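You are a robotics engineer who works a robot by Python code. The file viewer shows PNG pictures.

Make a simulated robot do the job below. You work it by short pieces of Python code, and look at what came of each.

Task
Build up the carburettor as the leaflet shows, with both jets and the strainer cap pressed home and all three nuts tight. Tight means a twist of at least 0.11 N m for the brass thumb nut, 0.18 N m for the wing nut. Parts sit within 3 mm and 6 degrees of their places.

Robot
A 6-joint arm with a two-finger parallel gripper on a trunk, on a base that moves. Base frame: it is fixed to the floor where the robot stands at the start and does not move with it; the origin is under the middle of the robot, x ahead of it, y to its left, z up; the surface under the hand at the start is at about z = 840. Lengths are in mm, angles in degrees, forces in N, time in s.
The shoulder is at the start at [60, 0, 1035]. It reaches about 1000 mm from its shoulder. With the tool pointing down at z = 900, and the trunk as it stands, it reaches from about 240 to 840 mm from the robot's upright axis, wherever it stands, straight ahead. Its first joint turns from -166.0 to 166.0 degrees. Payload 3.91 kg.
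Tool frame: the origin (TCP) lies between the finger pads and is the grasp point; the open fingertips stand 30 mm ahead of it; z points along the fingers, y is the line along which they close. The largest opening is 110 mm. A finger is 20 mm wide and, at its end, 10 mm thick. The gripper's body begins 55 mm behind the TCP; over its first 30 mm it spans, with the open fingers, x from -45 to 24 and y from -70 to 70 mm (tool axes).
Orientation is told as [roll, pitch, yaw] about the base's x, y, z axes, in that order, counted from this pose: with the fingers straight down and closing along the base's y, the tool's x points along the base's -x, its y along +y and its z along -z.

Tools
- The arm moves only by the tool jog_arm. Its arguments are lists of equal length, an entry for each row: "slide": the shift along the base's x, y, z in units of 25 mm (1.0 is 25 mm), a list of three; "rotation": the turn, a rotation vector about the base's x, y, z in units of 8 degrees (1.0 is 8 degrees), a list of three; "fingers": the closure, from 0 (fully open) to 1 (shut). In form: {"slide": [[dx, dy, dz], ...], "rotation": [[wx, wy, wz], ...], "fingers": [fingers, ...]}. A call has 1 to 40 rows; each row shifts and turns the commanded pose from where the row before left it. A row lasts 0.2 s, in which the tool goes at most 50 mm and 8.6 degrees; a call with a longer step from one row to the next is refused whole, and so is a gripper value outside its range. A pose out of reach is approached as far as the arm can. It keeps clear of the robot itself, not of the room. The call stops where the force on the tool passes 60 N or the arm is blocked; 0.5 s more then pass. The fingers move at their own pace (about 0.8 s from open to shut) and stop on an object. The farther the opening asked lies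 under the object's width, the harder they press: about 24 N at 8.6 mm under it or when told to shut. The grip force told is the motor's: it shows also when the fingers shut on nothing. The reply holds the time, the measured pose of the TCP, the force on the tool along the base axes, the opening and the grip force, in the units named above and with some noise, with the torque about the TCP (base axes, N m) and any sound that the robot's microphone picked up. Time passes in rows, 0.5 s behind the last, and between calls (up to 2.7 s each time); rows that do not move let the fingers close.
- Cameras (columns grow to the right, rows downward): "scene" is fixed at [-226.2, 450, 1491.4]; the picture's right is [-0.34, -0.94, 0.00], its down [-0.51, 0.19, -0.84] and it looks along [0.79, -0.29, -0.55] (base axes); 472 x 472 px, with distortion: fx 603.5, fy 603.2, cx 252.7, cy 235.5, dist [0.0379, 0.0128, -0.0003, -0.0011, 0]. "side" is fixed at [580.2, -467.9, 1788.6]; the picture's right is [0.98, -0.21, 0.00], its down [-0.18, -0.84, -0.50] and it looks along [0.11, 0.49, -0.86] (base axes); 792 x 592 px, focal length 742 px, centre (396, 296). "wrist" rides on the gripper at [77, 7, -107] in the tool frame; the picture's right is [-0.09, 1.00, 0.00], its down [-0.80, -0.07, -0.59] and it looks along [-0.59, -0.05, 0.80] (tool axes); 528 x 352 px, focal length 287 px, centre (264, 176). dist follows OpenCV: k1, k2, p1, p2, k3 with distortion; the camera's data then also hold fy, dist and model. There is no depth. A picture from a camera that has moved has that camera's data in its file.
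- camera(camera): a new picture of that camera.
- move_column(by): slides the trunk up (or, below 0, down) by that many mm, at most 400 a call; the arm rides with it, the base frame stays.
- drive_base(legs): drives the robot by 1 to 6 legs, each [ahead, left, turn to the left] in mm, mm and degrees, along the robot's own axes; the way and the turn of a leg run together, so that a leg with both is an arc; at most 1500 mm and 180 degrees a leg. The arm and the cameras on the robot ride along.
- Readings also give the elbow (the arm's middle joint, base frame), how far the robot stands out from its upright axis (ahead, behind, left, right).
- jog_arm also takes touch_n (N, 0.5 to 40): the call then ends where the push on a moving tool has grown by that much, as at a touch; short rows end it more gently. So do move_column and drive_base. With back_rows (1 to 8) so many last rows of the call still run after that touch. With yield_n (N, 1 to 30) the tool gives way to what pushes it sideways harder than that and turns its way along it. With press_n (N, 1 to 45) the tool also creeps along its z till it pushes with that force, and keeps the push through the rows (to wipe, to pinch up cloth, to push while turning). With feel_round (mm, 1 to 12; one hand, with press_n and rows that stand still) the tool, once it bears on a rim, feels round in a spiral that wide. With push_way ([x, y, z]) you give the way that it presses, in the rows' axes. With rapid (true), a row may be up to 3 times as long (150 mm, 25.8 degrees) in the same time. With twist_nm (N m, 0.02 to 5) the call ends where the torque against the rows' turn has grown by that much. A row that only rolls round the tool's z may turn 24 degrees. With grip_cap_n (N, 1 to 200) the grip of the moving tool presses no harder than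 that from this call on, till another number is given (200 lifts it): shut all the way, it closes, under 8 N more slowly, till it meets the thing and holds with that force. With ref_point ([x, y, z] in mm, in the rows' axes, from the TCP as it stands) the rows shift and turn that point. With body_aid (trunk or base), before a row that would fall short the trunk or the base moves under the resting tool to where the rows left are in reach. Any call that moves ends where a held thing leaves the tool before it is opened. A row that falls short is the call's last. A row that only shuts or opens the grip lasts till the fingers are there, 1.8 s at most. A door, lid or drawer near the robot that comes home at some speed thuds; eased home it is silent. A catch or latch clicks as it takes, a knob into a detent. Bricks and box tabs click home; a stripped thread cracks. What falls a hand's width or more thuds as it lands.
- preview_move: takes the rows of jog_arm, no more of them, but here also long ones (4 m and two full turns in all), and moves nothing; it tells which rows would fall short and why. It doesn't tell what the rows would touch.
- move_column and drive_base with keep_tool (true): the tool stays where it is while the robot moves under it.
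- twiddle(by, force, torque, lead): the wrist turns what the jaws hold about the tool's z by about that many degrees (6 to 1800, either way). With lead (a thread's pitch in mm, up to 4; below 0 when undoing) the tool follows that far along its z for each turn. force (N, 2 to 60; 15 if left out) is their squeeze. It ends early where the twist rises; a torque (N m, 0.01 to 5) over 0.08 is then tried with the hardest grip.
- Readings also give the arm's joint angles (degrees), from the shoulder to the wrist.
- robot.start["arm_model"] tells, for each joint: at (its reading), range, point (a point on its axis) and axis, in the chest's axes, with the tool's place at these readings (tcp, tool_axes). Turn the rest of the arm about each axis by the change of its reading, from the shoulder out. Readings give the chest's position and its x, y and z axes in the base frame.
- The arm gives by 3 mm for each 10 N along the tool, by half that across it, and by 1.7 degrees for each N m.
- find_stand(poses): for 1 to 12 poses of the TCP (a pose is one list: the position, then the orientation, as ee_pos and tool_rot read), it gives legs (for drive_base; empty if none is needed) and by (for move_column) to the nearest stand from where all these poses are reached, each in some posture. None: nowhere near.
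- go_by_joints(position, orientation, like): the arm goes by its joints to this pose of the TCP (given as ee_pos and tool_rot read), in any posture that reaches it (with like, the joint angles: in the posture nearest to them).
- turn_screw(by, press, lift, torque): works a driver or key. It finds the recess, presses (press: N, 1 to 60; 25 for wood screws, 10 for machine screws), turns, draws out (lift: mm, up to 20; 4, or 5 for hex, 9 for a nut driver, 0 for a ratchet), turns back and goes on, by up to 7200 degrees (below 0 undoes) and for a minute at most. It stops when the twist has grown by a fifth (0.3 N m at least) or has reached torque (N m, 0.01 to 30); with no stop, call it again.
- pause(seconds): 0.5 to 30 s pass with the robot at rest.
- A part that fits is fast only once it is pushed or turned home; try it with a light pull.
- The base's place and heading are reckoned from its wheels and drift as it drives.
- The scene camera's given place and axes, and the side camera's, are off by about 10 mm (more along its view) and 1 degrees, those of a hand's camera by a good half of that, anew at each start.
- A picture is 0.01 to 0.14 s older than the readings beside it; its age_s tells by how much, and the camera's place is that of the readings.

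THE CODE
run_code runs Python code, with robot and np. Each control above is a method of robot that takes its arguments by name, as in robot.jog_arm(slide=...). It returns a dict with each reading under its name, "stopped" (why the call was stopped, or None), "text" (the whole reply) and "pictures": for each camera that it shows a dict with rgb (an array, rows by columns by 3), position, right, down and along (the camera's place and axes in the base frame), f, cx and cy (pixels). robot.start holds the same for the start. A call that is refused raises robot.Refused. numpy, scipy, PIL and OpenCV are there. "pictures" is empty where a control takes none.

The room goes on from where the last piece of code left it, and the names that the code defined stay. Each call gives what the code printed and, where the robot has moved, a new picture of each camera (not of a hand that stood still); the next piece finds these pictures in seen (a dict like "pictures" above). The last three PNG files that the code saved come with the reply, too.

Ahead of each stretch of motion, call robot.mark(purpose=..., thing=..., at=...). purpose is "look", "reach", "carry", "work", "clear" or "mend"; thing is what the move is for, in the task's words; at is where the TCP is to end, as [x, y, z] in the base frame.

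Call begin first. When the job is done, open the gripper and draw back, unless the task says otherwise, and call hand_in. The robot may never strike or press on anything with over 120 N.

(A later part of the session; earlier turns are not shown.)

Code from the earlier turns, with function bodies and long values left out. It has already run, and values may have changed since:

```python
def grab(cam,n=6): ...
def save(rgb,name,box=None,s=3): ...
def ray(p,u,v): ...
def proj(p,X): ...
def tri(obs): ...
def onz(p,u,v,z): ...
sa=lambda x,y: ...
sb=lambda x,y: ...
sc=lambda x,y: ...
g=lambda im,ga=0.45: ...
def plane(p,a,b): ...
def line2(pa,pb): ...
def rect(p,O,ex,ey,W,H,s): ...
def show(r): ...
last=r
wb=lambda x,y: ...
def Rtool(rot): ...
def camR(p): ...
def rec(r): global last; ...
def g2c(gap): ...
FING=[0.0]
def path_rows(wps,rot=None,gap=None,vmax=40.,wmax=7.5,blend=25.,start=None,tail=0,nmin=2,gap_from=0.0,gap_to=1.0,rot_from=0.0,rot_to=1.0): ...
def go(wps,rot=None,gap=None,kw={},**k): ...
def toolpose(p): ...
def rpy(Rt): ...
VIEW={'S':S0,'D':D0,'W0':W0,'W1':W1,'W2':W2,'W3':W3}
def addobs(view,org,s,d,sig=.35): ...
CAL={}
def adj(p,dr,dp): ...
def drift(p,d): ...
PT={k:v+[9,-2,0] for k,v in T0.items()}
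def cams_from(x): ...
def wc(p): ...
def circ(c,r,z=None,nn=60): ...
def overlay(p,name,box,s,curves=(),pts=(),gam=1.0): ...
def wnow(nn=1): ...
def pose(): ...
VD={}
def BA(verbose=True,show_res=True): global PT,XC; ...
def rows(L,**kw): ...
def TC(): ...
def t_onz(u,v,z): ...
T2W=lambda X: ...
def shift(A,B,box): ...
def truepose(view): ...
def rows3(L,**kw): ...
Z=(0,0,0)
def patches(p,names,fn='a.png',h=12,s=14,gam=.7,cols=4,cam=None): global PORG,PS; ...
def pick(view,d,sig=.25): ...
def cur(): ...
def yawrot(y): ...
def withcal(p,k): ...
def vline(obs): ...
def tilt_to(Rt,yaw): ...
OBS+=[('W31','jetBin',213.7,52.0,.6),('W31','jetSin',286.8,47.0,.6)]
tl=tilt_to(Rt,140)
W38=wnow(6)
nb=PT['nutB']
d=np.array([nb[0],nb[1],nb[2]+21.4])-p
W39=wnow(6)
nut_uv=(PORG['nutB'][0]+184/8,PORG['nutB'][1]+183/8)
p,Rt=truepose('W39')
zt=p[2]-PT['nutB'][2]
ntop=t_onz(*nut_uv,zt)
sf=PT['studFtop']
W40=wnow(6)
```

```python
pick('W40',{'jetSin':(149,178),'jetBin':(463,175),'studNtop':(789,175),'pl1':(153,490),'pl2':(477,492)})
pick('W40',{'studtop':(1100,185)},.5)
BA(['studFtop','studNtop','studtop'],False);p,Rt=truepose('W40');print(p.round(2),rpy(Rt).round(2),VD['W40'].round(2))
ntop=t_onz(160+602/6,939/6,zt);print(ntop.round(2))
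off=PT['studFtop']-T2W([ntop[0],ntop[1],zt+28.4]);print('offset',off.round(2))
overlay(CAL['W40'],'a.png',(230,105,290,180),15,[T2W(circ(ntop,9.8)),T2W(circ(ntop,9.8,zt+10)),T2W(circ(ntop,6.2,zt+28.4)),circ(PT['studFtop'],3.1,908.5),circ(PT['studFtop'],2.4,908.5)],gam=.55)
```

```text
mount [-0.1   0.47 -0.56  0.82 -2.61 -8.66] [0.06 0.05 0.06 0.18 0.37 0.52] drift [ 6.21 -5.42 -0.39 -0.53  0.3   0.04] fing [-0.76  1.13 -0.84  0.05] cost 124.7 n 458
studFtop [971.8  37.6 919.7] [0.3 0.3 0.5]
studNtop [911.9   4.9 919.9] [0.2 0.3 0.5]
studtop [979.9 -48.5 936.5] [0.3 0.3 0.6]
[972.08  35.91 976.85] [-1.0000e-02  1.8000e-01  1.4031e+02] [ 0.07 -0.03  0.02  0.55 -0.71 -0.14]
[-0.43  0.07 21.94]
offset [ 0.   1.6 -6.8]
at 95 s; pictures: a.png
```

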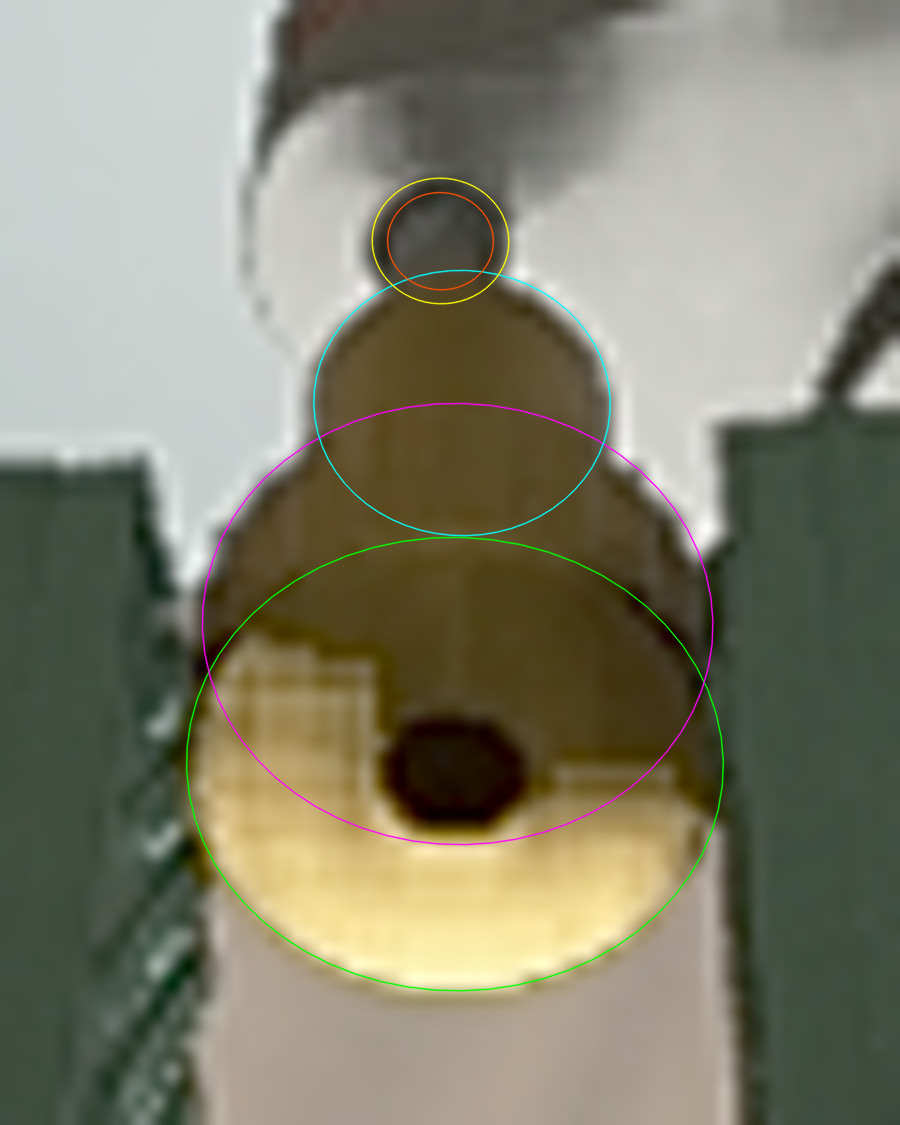

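```python
rows([(.4,1.6,-2,0,None),(0,0,-2,0,None)]+[(0,0,-1.5,0,None)]*11,touch_n=3);pose()
W41=wnow(6);VIEW['W41']=W41
patches(W41,['jetSin','jetBin','studNtop','studtop'],h=16,s=10)
save(g(W41['rgb'],.55),'b.png',(230,105,290,180),15)
```

```text
{'stopped': "stopped in row 6: the force on the tool changed by as much as was asked; the commanded pose now lies on the row's line, as far along as the tool got", 'clock': 96.9, 'ee_pos': [972.4, 38.2, 969.1], 'tool_rot': [0.0, 0.3, 140.3], 'contact_force': [0.4, -0.4, -0.2], 'torque': [-0.04, 0.01, 0.02], 'finger_gap': 18.9, 'finger_force': 24.4}
    joint angles: [-6.2, 74.3, 0.0, 25.7, -0.3, 79.8, -105.1] | joints allow a turn about the tool's z of: [270.0, -60.0] | stopped in row 6: the force on the tool changed by as much as was asked; the commanded pose now lies on the row's line, as far along as the tool got
   pose [972.12  38.05 969.45] [6.0000e-02 1.6000e-01 1.4035e+02]
at 97 s; pictures: scene, wrist, side, a.png, b.png
```

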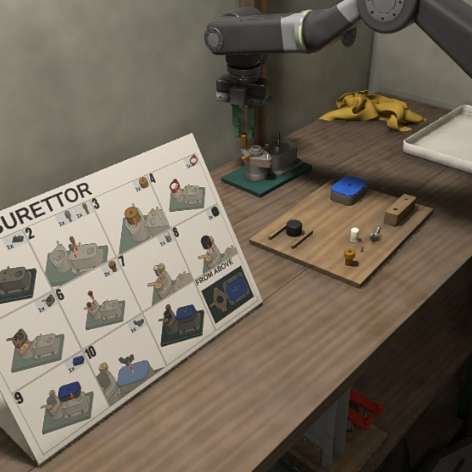

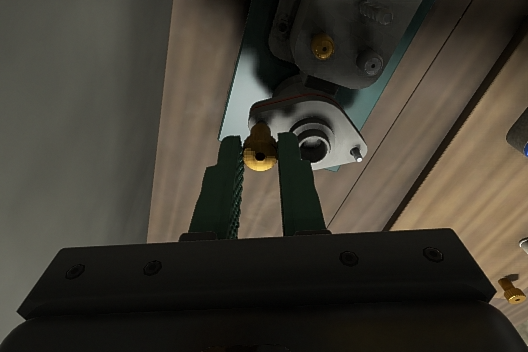

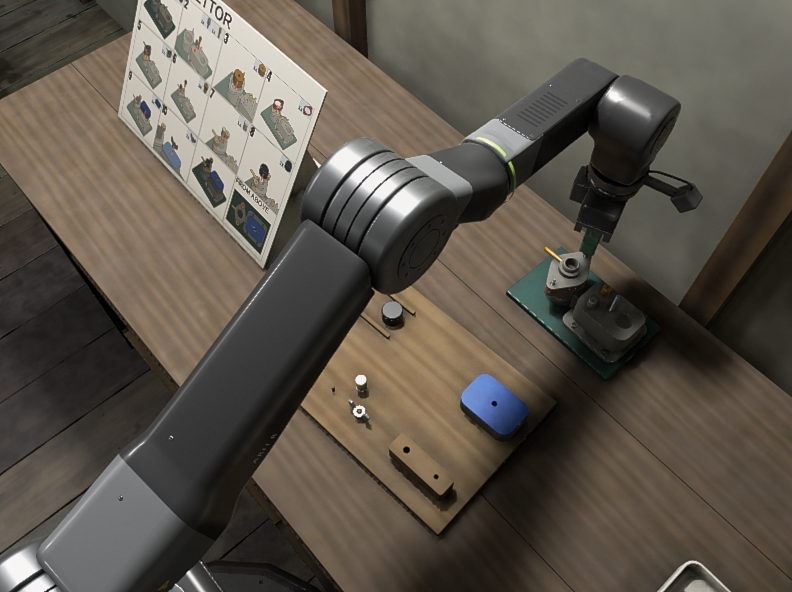

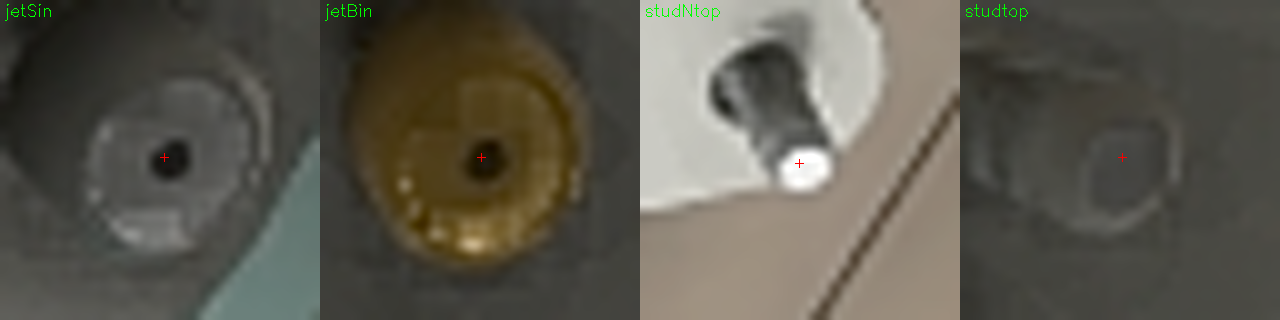

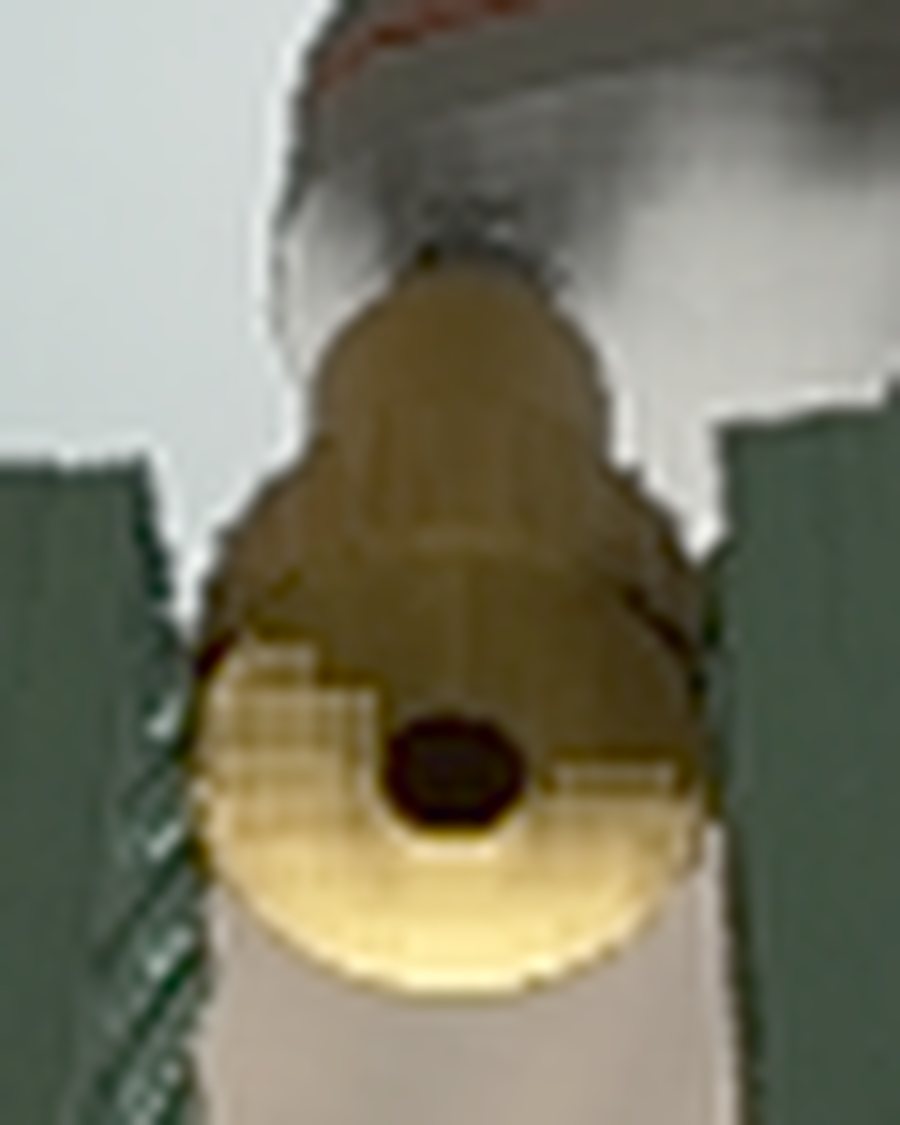

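```python
pick('W41',{'jetSin':(170,160),'jetBin':(486,161),'studNtop':(803,170)})
pick('W41',{'studtop':(1122,172)},.5)
BA(False,False);p,Rt=truepose('W41');print(p.round(2),rpy(Rt).round(2),VD['W41'].round(2))
off=PT['studFtop']-T2W([ntop[0],ntop[1],zt+28.4]);print('offset',off.round(2))
```

```text
mount [-0.1   0.47 -0.56  0.83 -2.65 -8.71] [0.06 0.05 0.05 0.18 0.36 0.52] drift [ 6.21 -5.47 -0.39 -0.54  0.29  0.04] fing [-0.76  1.14 -0.78  0.09] cost 127.1 n 466
[972.2   37.96 969.4 ] [4.0000e-02 1.7000e-01 1.4035e+02] [ 0.   -0.02 -0.01 -0.15 -0.3   0.12]
offset [-0.1  -0.42  0.63]
at 97 s; pictures: none, as the robot has not moved
```

```python
robot.mark(purpose='work',thing='brass thumb nut',at=[sf[0],sf[1],959])
r=rows([(0,-.4,0,0,None),(0,0,0,0,None),(0,0,0,-12,None)]+[(0,0,0,-23.5,None)]*10+[(0,0,0,-12,None),(0,0,0,0,None)],press_n=5,twist_nm=0.09);pose()
W42=wnow(6);VIEW['W42']=W42
save(g(W42['rgb'],.6),'b.png',None,3)
```

```text
{'stopped': None, 'clock': 100.5, 'ee_pos': [972.0, 37.7, 962.7], 'tool_rot': [-0.2, -0.2, -119.2], 'contact_force': [-1.1, -3.7, 4.6], 'torque': [-0.08, 0.04, 0.03], 'finger_gap': 18.7, 'finger_force': 23.7}
    joint angles: [-6.1, 75.0, 0.0, 25.3, 0.1, 79.9, 154.2] | joints allow a turn about the tool's z of: [10.0, -320.0]
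   pose [971.85  37.51 962.91] [-9.0000e-02 -3.2000e-01 -1.1923e+02]
at 100 s; pictures: scene, wrist, side, b.png
```

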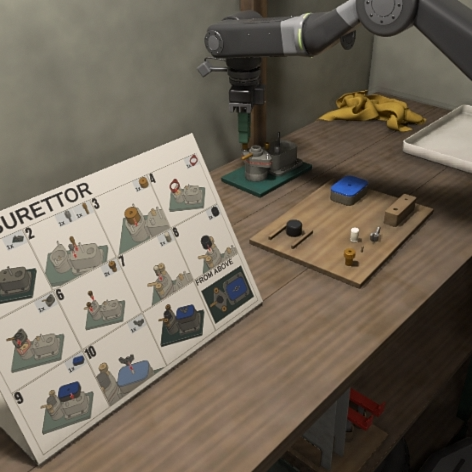

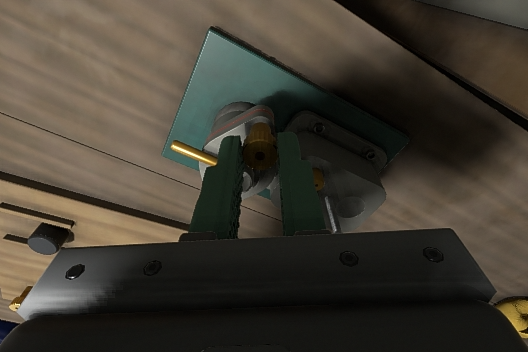

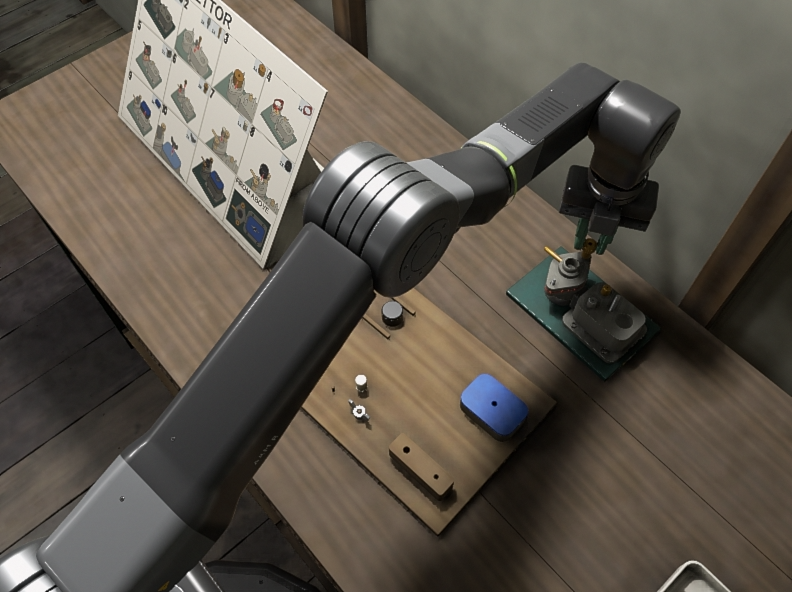

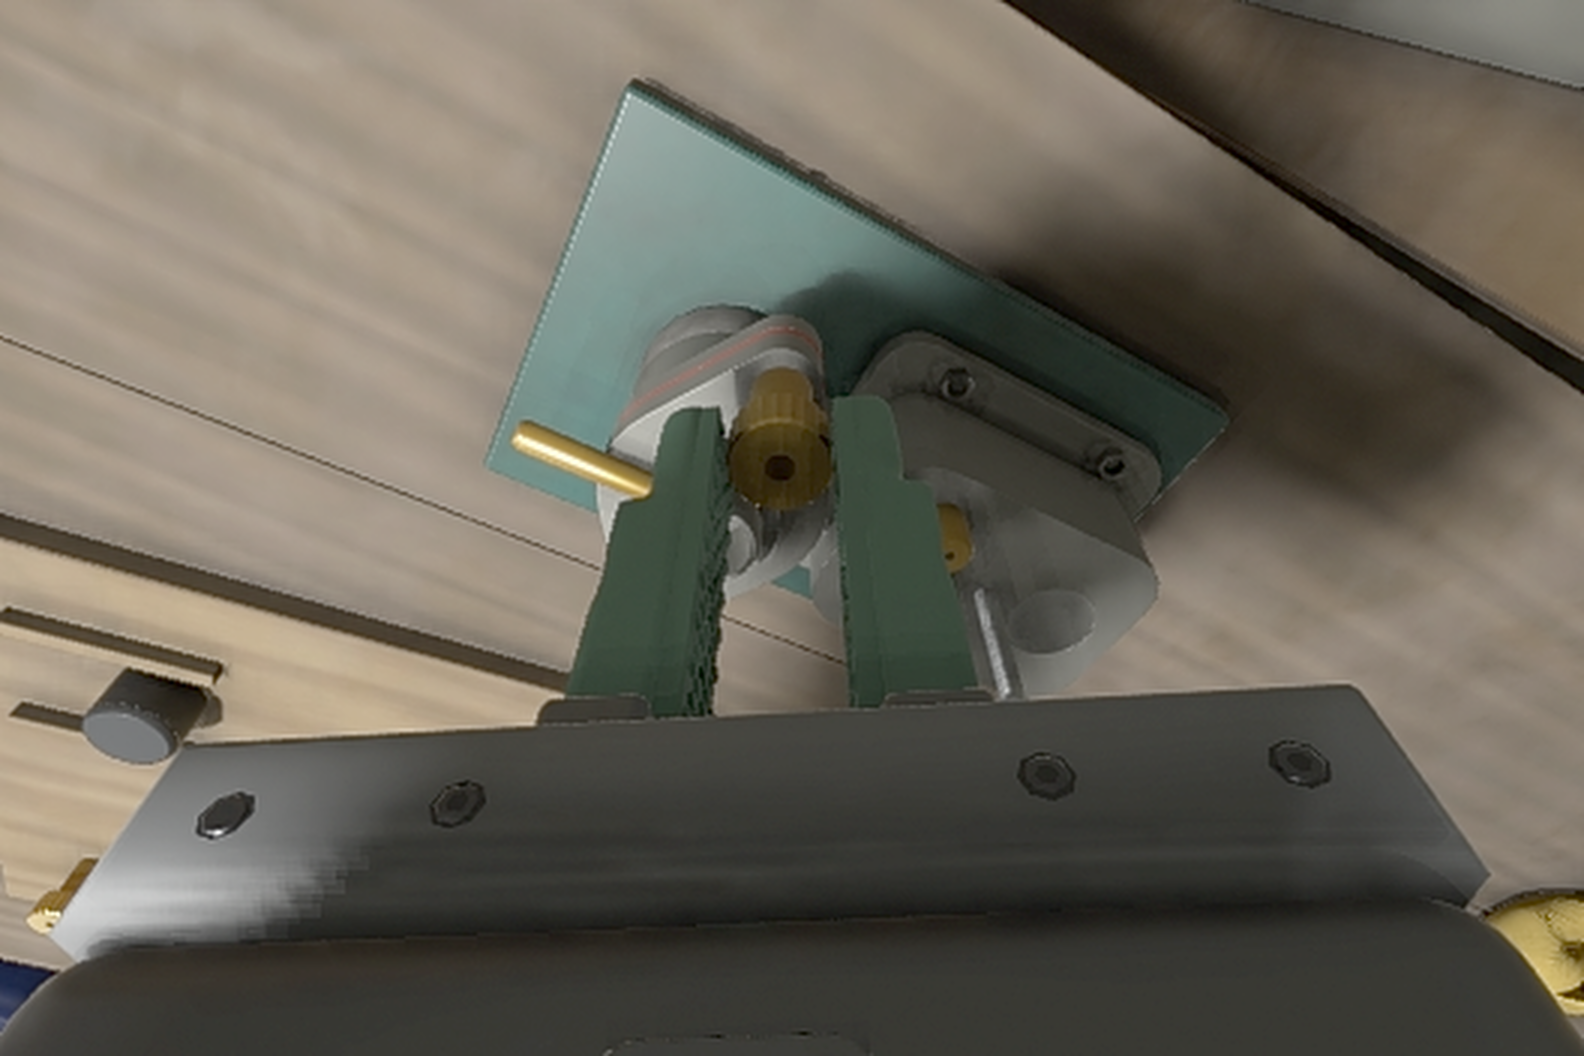

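```python
r=rec(robot.twiddle(by=900,force=15,torque=0.15,lead=1.0));print(r['text']);pose()
W43=wnow(6);VIEW['W43']=W43
save(g(W43['rgb'],.6),'b.png',(160,60,360,220),7)
```

```text
clock: 162.3
ee_pos: [972.4, 38.3, 960.4]
tool_rot: [-0.5, -0.3, 60.2]
contact_force: [-0.7, -0.5, 0.4]
mean force: [0.38, -0.05, 0.01]
torque: [-0.02, 0.0, 0.01]
finger_gap: 30.6
finger_force: 0.0
joint angles: [-6.2, 74.4, 0.0, 26.9, -0.3, 78.0, -25.0]
elbow: [648.7, -109.7, 1287.9]
trunk travel left (down, up): [-538.0, 2.0]
robot x, y, heading: [267.0, -365.8, 28.9]
stands out: [861.0, 280.0, 280.0, 280.0]
chest position: [271.3, -366.6, 1122.3]
chest axes: [[0.8751, 0.4839, -0.0023], [-0.4839, 0.8751, -0.0002], [0.0019, 0.0013, 1.0]]
fingers rolled: 900.0
strokes: 7
   pose [971.64  37.4  960.32] [-0.44 -0.38 60.15]
at 162 s; pictures: scene, wrist, side, b.png
```

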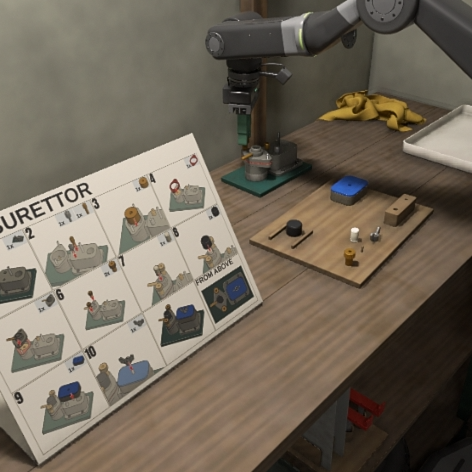

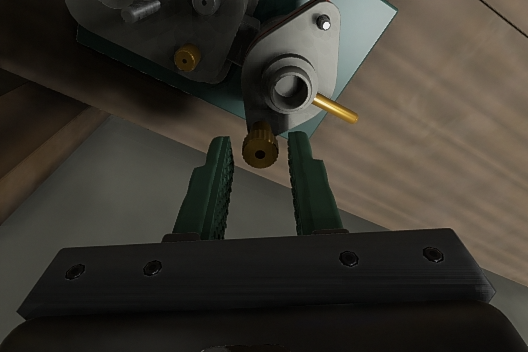

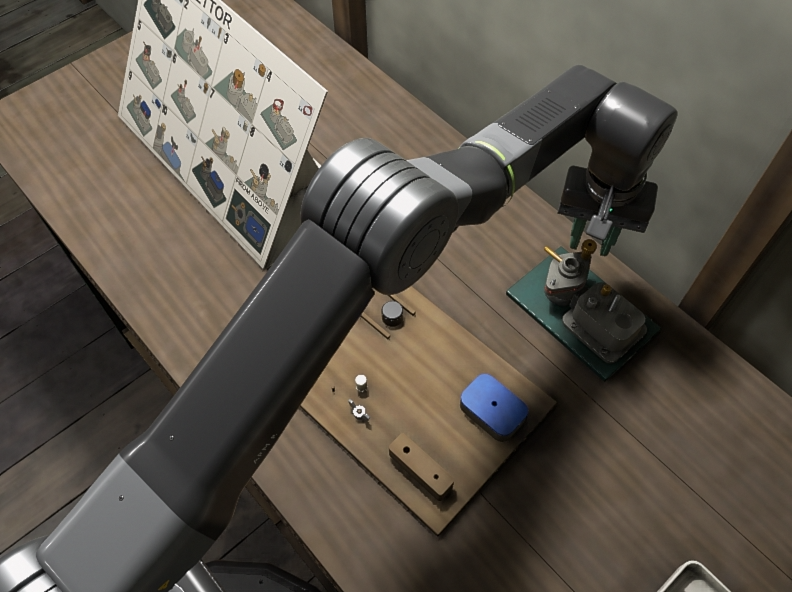

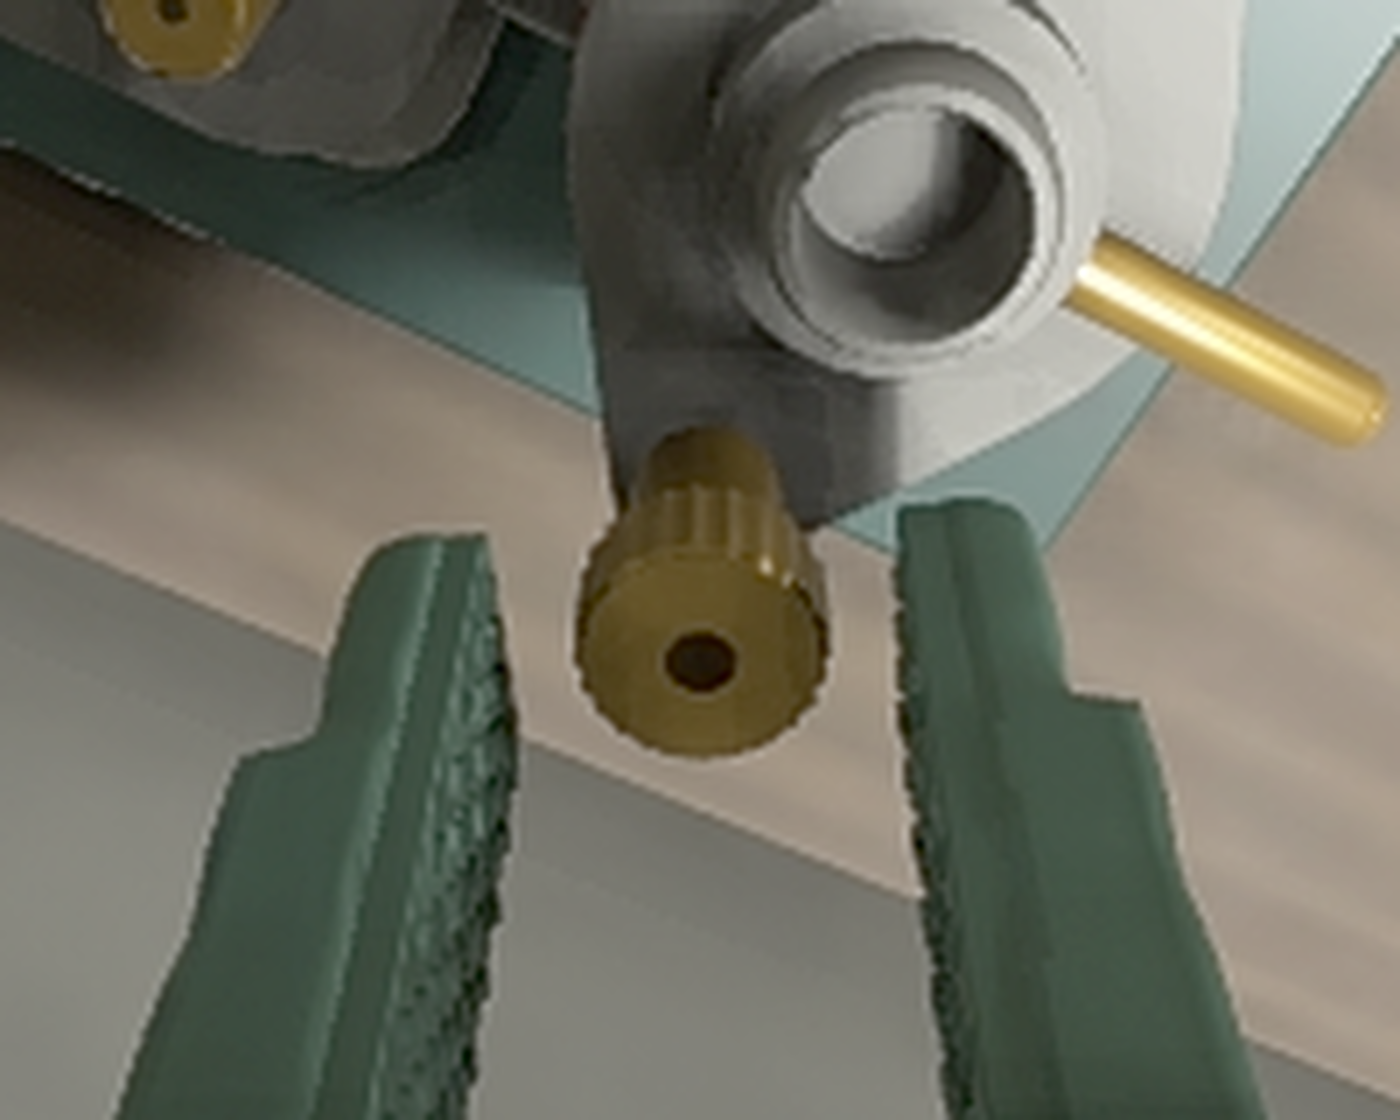

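```python
patches(W43,['jetBin','studNtop','studtop','pl1','jetSin'],h=16,s=10,cols=5)
def on_axis(cam,u,v,c):
    o,d=ray(cam,u,v);s=((np.array(c[:2])-o[:2])@d[:2])/(d[:2]@d[:2]);X=o+s*d;return X[2],np.linalg.norm(X[:2]-np.array(c[:2]))
print(on_axis(wc(W43),160+701/7,60+662/7,PT['studFtop']),on_axis(wc(W42),779/3,467/3,PT['studFtop']))
```

```text
(np.float64(935.5605234347195), np.float64(0.1348874183467384)) (np.float64(941.4526724388487), np.float64(0.17695247158848643))
at 162 s; pictures: a.png
```

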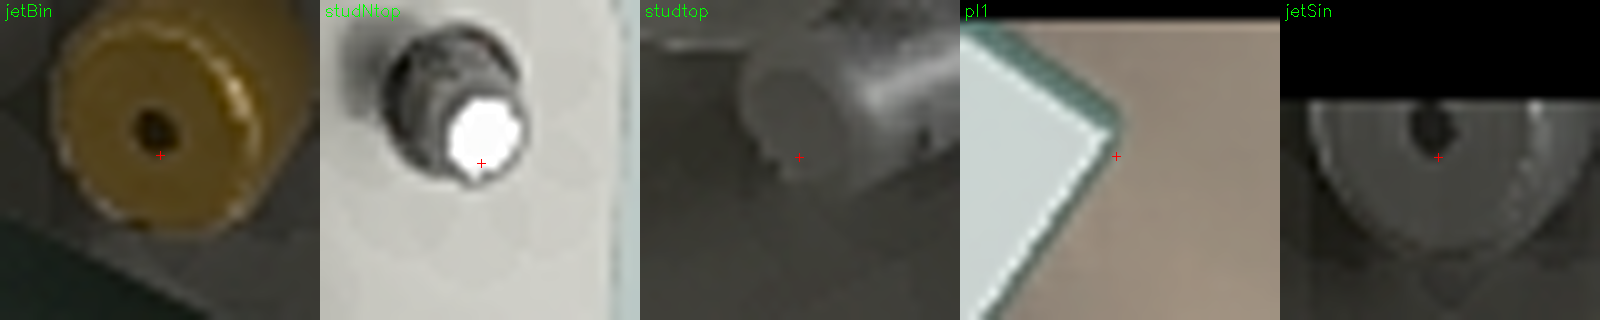

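```python
import inspect
w=wnow(4)
save(w['rgb'],'a.png',(130,40,400,260),4)
print(last['text'])
s=grab('side',3)
u,v=proj(s,PT['studFtop'])[0];print(u,v)
save(s['rgb'],'b.png',(int(u)-70,int(v)-60,int(u)+70,int(v)+70),6)
```

```text
clock: 162.3
ee_pos: [972.4, 38.3, 960.4]
tool_rot: [-0.5, -0.3, 60.2]
contact_force: [-0.7, -0.5, 0.4]
mean force: [0.38, -0.05, 0.01]
torque: [-0.02, 0.0, 0.01]
finger_gap: 30.6
finger_force: 0.0
joint angles: [-6.2, 74.4, 0.0, 26.9, -0.3, 78.0, -25.0]
elbow: [648.7, -109.7, 1287.9]
trunk travel left (down, up): [-538.0, 2.0]
robot x, y, heading: [267.0, -365.8, 28.9]
stands out: [861.0, 280.0, 280.0, 280.0]
chest position: [271.3, -366.6, 1122.3]
chest axes: [[0.8751, 0.4839, -0.0023], [-0.4839, 0.8751, -0.0002], [0.0019, 0.0013, 1.0]]
fingers rolled: 900.0
strokes: 7
591.893542996977 252.95153858155766
at 162 s; pictures: a.png, b.png
```

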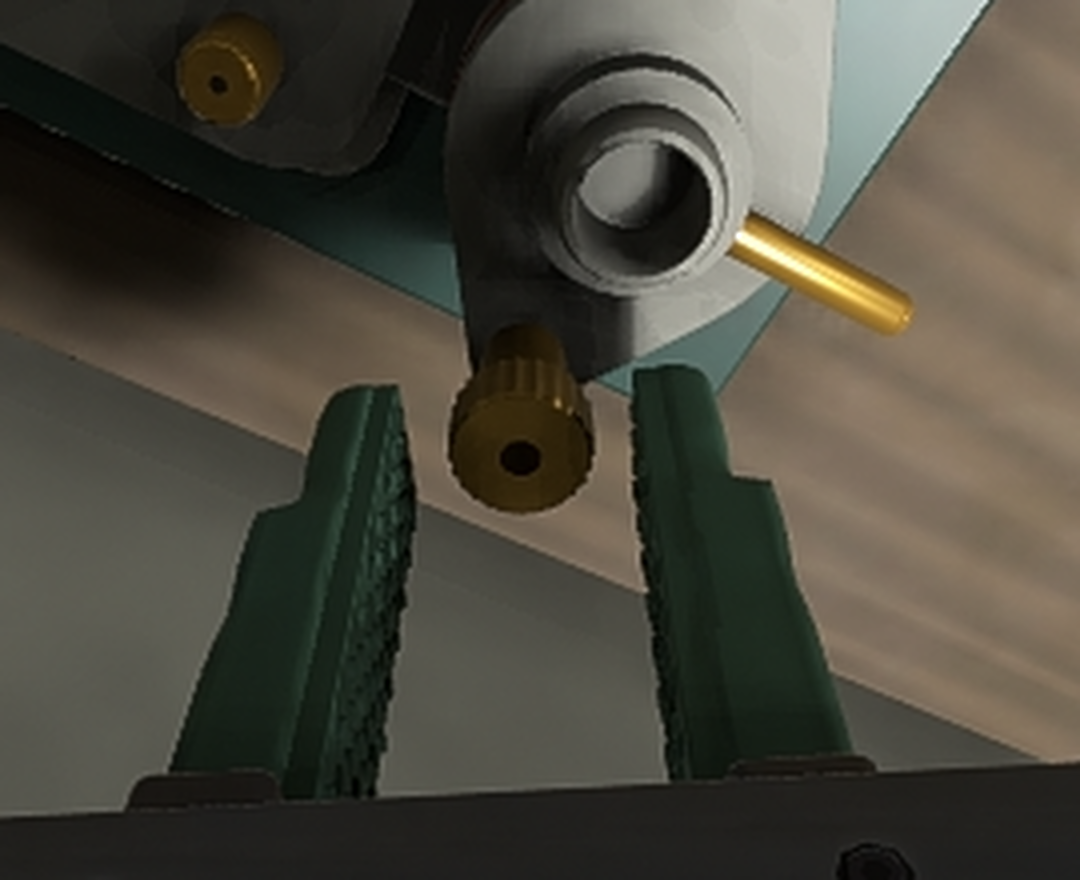

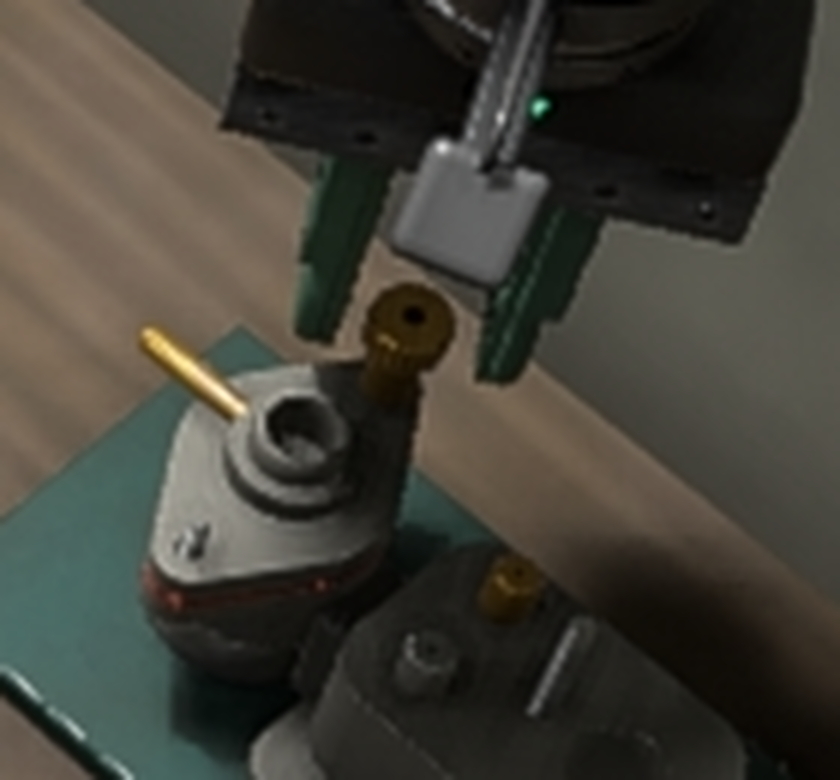

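```python
print(PORG.keys())
pick('W43',{'jetBin':(156,131),'studNtop':(485,135),'studtop':(793,122),'pl1':(1116,128),'jetSin':(1432,128)})
BA(False,False)
p,Rt=truepose('W43');print(p.round(2),np.round(rpy(Rt),2))
print(on_axis(CAL['W43'],160+701/7,60+662/7,PT['studFtop']))
print(on_axis(CAL['W43'],130+521/4,40+458/4,PT['studFtop']))
```

```text
dict_keys(['jetBin', 'studNtop', 'studtop', 'pl1', 'jetSin'])
mount [-0.11  0.47 -0.55  0.82 -2.66 -8.75] [0.06 0.05 0.05 0.18 0.36 0.52] drift [ 6.23 -5.56 -0.39 -0.54  0.25  0.04] fing [-0.76  1.13 -0.81  0.12] cost 130.6 n 476
[971.74  37.69 960.57] [-0.4  -0.44 60.13]
(np.float64(937.7155316457047), np.float64(0.07919668756778826))
(np.float64(937.6396178475072), np.float64(0.021624798050224207))
at 162 s; pictures: none, as the robot has not moved
```

```python
robot.mark(purpose='work',thing='brass thumb nut',at=[972,38,959])
r=rec(robot.twiddle(by=720,force=15,torque=0.15,lead=1.0));print(r['text'])
FING[0]=g2c(r['finger_gap'])
w=wnow(3);VIEW['W44']=w
save(w['rgb'],'a.png',(130,40,400,260),4)
```

```text
clock: 206.7
ee_pos: [971.3, 37.2, 960.9]
tool_rot: [0.5, -1.0, -21.3]
contact_force: [0.7, 1.2, 0.2]
mean force: [-0.22, 0.04, 0.05]
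torque: [0.0, 0.0, 0.0]
finger_gap: 30.3
finger_force: 0.1
joint angles: [-6.3, 74.0, 0.0, 27.8, -0.6, 77.1, 56.6]
elbow: [647.5, -109.8, 1290.0]
trunk travel left (down, up): [-538.0, 2.0]
robot x, y, heading: [267.0, -365.8, 28.9]
stands out: [868.0, 280.0, 280.0, 280.0]
chest position: [271.3, -366.6, 1122.3]
chest axes: [[0.8751, 0.4839, -0.0023], [-0.4839, 0.8751, -0.0002], [0.0019, 0.0013, 1.0]]
fingers rolled: 496.0
strokes: 6
stopped: the twist at the wrist rose to the torque asked for
at 207 s; pictures: scene, wrist, side, a.png
```

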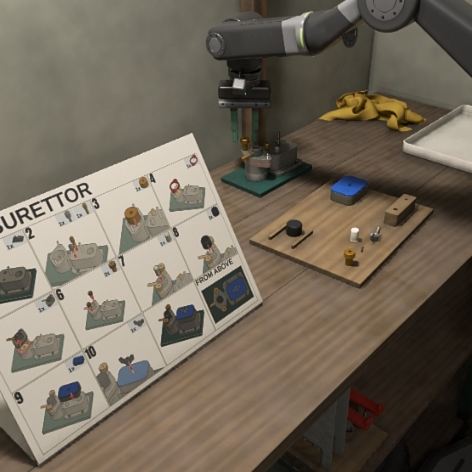

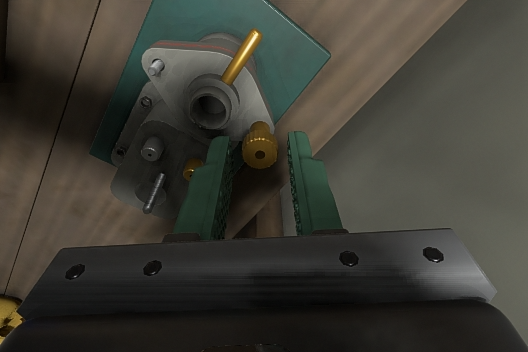

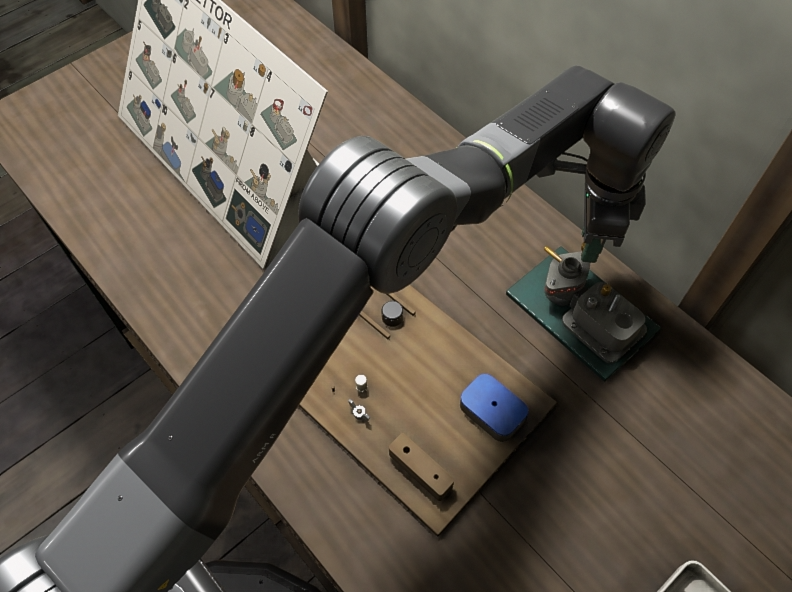

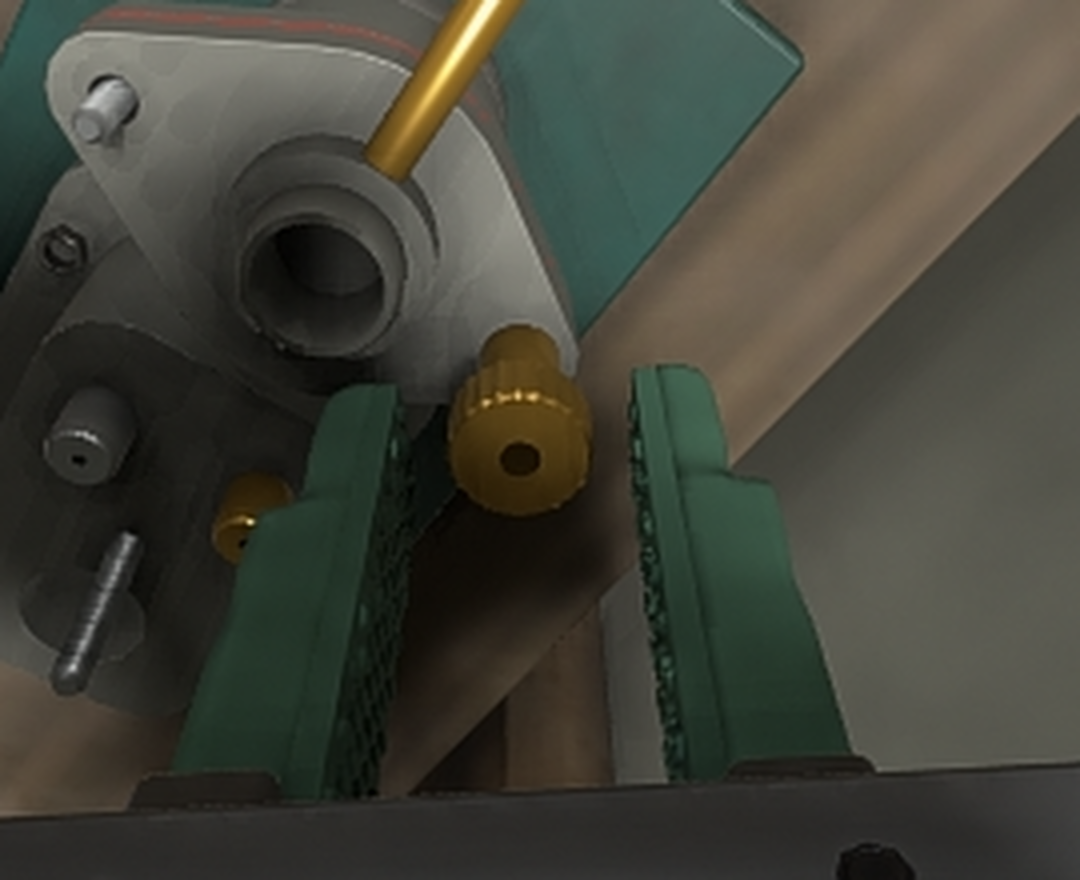

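```python
print({k:np.round(v,1).tolist() for k,v in PT.items()})
s=grab('scene',4)
u,v=proj(s,PT['nutA'])[0];print(u,v)
save(s['rgb'],'b.png',(240,160,440,300),5)
```

```text
{'tray_c1': [700.3, 123.7, 851.5], 'tray_c2': [501.3, -7.7, 851.5], 'tray_c3': [677.2, -273.9, 851.6], 'tray_c4': [876.1, -142.2, 852.0], 'nutA': [560.2, -16.2, 880.7], 'nutB': [587.7, -57.9, 880.7], 'strainer': [625.9, -62.0, 877.6], 'float': [668.2, -52.9, 875.0], 'cap': [691.3, 34.6, 873.7], 'lidtop': [749.3, -47.2, 877.5], 'lidh1': [778.2, -28.3, 861.1], 'lidh2': [721.1, -65.8, 861.3], 'filter': [788.5, -135.3, 878.4], 'gask1': [696.4, -129.4, 854.6], 'gask2': [730.9, -188.3, 854.6], 'jetB': [662.3, -170.5, 893.8], 'jetS': [689.9, -212.5, 893.5], 'studtop': [979.7, -48.5, 936.4], 'holeBig': [981.1, -20.1, 898.5], 'holeSm': [954.3, -34.5, 898.7], 'venturi': [989.9, -68.2, 898.5], 'studNtop': [911.8, 4.9, 919.9], 'pl1': [864.2, 40.4, 851.3], 'pl2': [967.5, 97.5, 851.1], 'pl3': [953.6, -125.3, 851.2], 'pintop': [941.6, 21.2, 895.4], 'studFtop': [971.8, 37.6, 919.7], 'blk': [641.3, -161.9, 880.1], 'bolt1': [935.3, -41.9, 862.5], 'bolt2': [960.8, -89.4, 863.2], 'blkhole': [689.7, -212.6, 880.2], 'wing': [615.1, -99.8, 864.8], 'wingL': [624.0, -112.9, 873.2], 'wingR': [606.4, -86.4, 873.3], 'jetSin': [954.9, -34.5, 911.9], 'float2': [643.6, 12.7, 873.6], 'jetBin': [981.4, -20.2, 912.2], 'blkhole2': [662.0, -170.7, 880.6]}
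347.7363275317276 247.82834648618538
at 207 s; pictures: b.png
```

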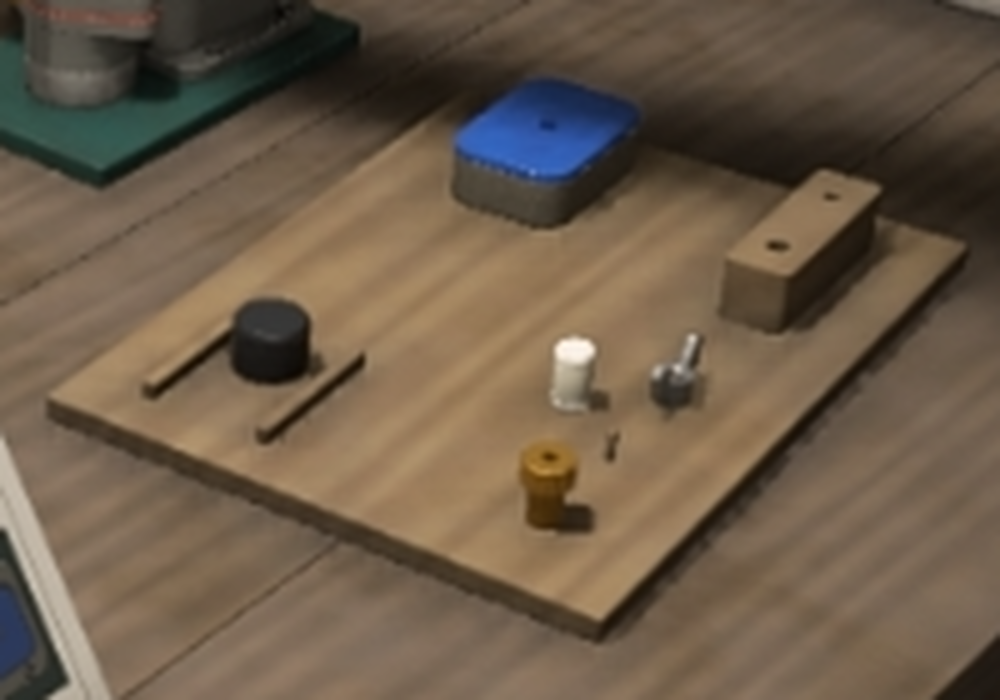

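```python
print([k for k in CAL if k[0]!='W'])
cs=CAL['side'];cc=CAL['scene']
for uv in [(263,265),(120,118)]: print(onz(cs,*uv,840).round(0))
print(tri([(cs,326,91),(cc,191,133)]))
print(tri([(cs,263,265),(cc,262,304)]))
print(proj(cc,PT['nutA']),240+550/5,160+457/5)
```

```text
['S', 'D', 'sd']
Traceback (most recent call last):
  File "code90", line 2, in <module>
    cs=CAL['side'];cc=CAL['scene']
       ~~~^^^^^^^^
KeyError: 'side'
at 207 s; pictures: none, as the robot has not moved
```

```python
print(CAL['S']['position'],CAL['D']['position'])
cc=CAL['S'];cs=CAL['D']
for uv in [(263,265),(120,118)]: print(onz(cs,*uv,840).round(0))
print(tri([(cs,326,91),(cc,191,133)]))
print(tri([(cs,263,265),(cc,262,304)]))
print(proj(cc,PT['nutA']),240+550/5,160+457/5)
```

```text
[-217.78882771  448.44357299 1487.4033308 ] [ 585.69204152 -473.61520312 1781.82540103]
[521. 176. 840.]
[321. 536. 840.]
(array([ 653.60866275,  236.7538138 , 1106.72234968]), [np.float64(0.312191569057759), np.float64(0.31219156905772716)])
(array([519.71129471, 169.28872874, 845.4157984 ]), [np.float64(2.994670366844816), np.float64(2.994670366845059)])
[[349.93955356 251.16333977]] 350.0 251.4
at 207 s; pictures: none, as the robot has not moved
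```

```python
robot.mark(purpose='reach',thing='second brass thumb nut',at=[560,-16,902])
p0,r0=cur();print(p0,r0)
r=go([[p0[0],p0[1],1000],[640,-8,985],[560.2,-16.2,925]],rot=[0,0,140],gap=34,blend=30,rot_from=0.06,rot_to=0.97,gap_from=.1,gap_to=.5)
w=wnow(3);VIEW['W45']=w
pose()
patches(w,['nutA','strainer','wing','wingL','wingR','tray_c2','blkhole','blkhole2'],h=16,s=10)
```

```text
[970.91764196  37.24347146 961.65901543] [  0.58643476  -0.97909978 -21.29214616]
{'stopped': None, 'clock': 212.5, 'ee_pos': [559.0, -15.0, 923.6], 'tool_rot': [0.0, 0.0, 140.0], 'contact_force': [0.6, -0.3, 0.0], 'torque': [-0.02, -0.02, 0.0], 'finger_gap': 33.3, 'finger_force': 0.0}
    joint angles: [-34.0, 43.8, 0.0, 106.6, 0.0, 29.5, -77.0] | joints allow a turn about the tool's z of: [250.0, -90.0]
   pose [559.45 -15.37 923.74] [1.0000e-01 4.0000e-02 1.3999e+02]
at 213 s; pictures: scene, wrist, side, a.png
```

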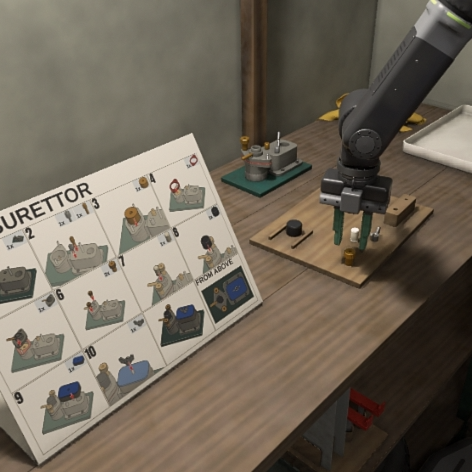

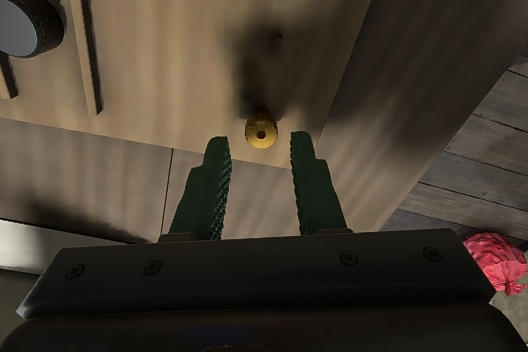

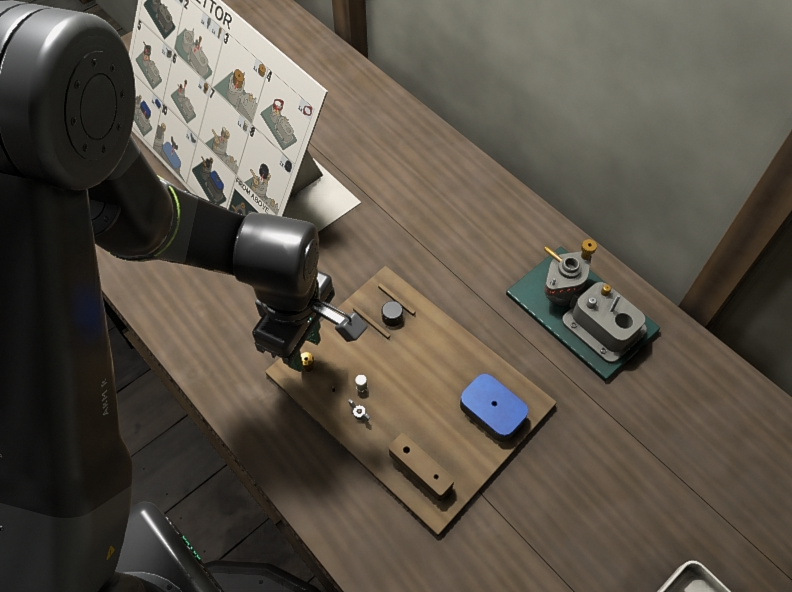

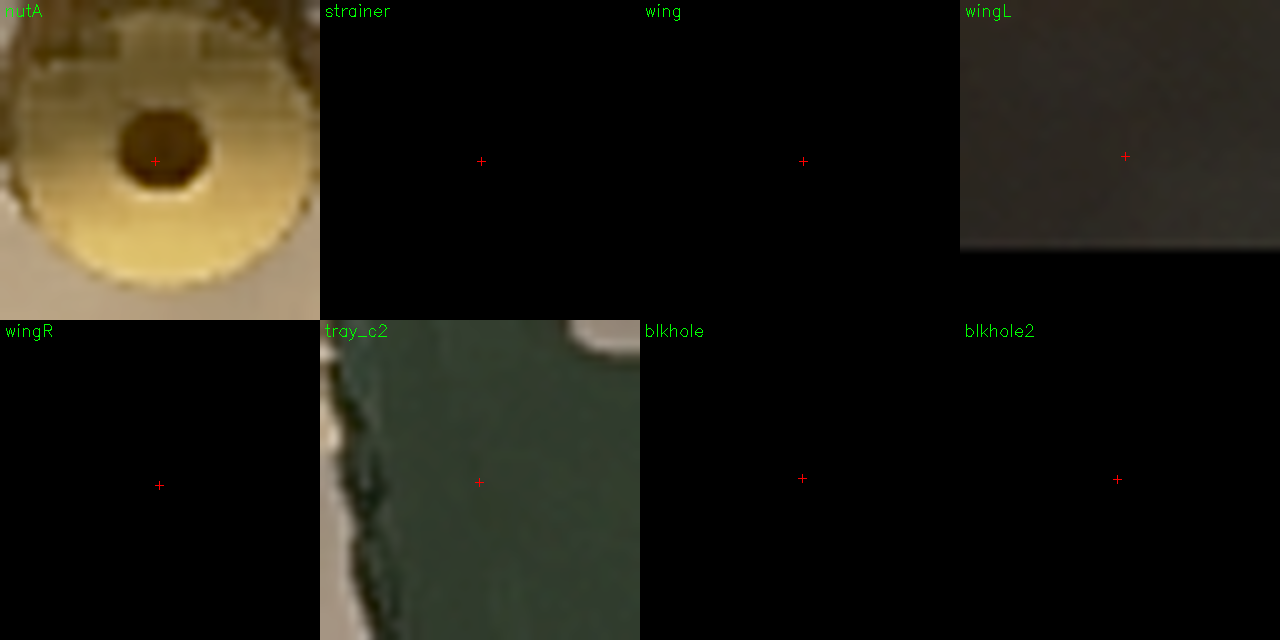

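```python
u,v=PORG['nutA'][0]+164/PS,PORG['nutA'][1]+149/PS
print(u,v)
for z in (42,43,44): print(z,t_onz(u,v,z).round(2))
print([cur()[0].round(2) for i in range(4)])
tc=TC()
X=t_onz(u,v,43.2)
tc['rgb']=w['rgb']
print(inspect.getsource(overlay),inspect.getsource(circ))
```

```text
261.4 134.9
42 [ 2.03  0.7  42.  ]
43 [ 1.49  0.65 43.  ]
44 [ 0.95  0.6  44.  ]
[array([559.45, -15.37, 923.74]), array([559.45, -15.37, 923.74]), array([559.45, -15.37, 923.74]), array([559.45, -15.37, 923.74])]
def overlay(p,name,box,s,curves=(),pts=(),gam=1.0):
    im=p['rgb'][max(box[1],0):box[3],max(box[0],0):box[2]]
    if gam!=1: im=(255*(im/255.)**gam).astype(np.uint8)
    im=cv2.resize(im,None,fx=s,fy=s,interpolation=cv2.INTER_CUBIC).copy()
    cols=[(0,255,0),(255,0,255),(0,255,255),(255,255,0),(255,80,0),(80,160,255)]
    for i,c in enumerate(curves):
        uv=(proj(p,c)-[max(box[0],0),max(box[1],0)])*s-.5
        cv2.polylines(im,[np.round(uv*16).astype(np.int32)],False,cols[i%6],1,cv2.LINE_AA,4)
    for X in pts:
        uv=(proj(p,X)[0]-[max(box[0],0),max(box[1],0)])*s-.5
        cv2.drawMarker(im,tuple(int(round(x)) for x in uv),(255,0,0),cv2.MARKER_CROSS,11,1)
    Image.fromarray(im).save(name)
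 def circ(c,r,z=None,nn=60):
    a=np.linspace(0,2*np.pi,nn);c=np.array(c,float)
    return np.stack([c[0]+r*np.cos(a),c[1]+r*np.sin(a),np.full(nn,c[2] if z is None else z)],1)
at 213 s; pictures: none, as the robot has not moved
```

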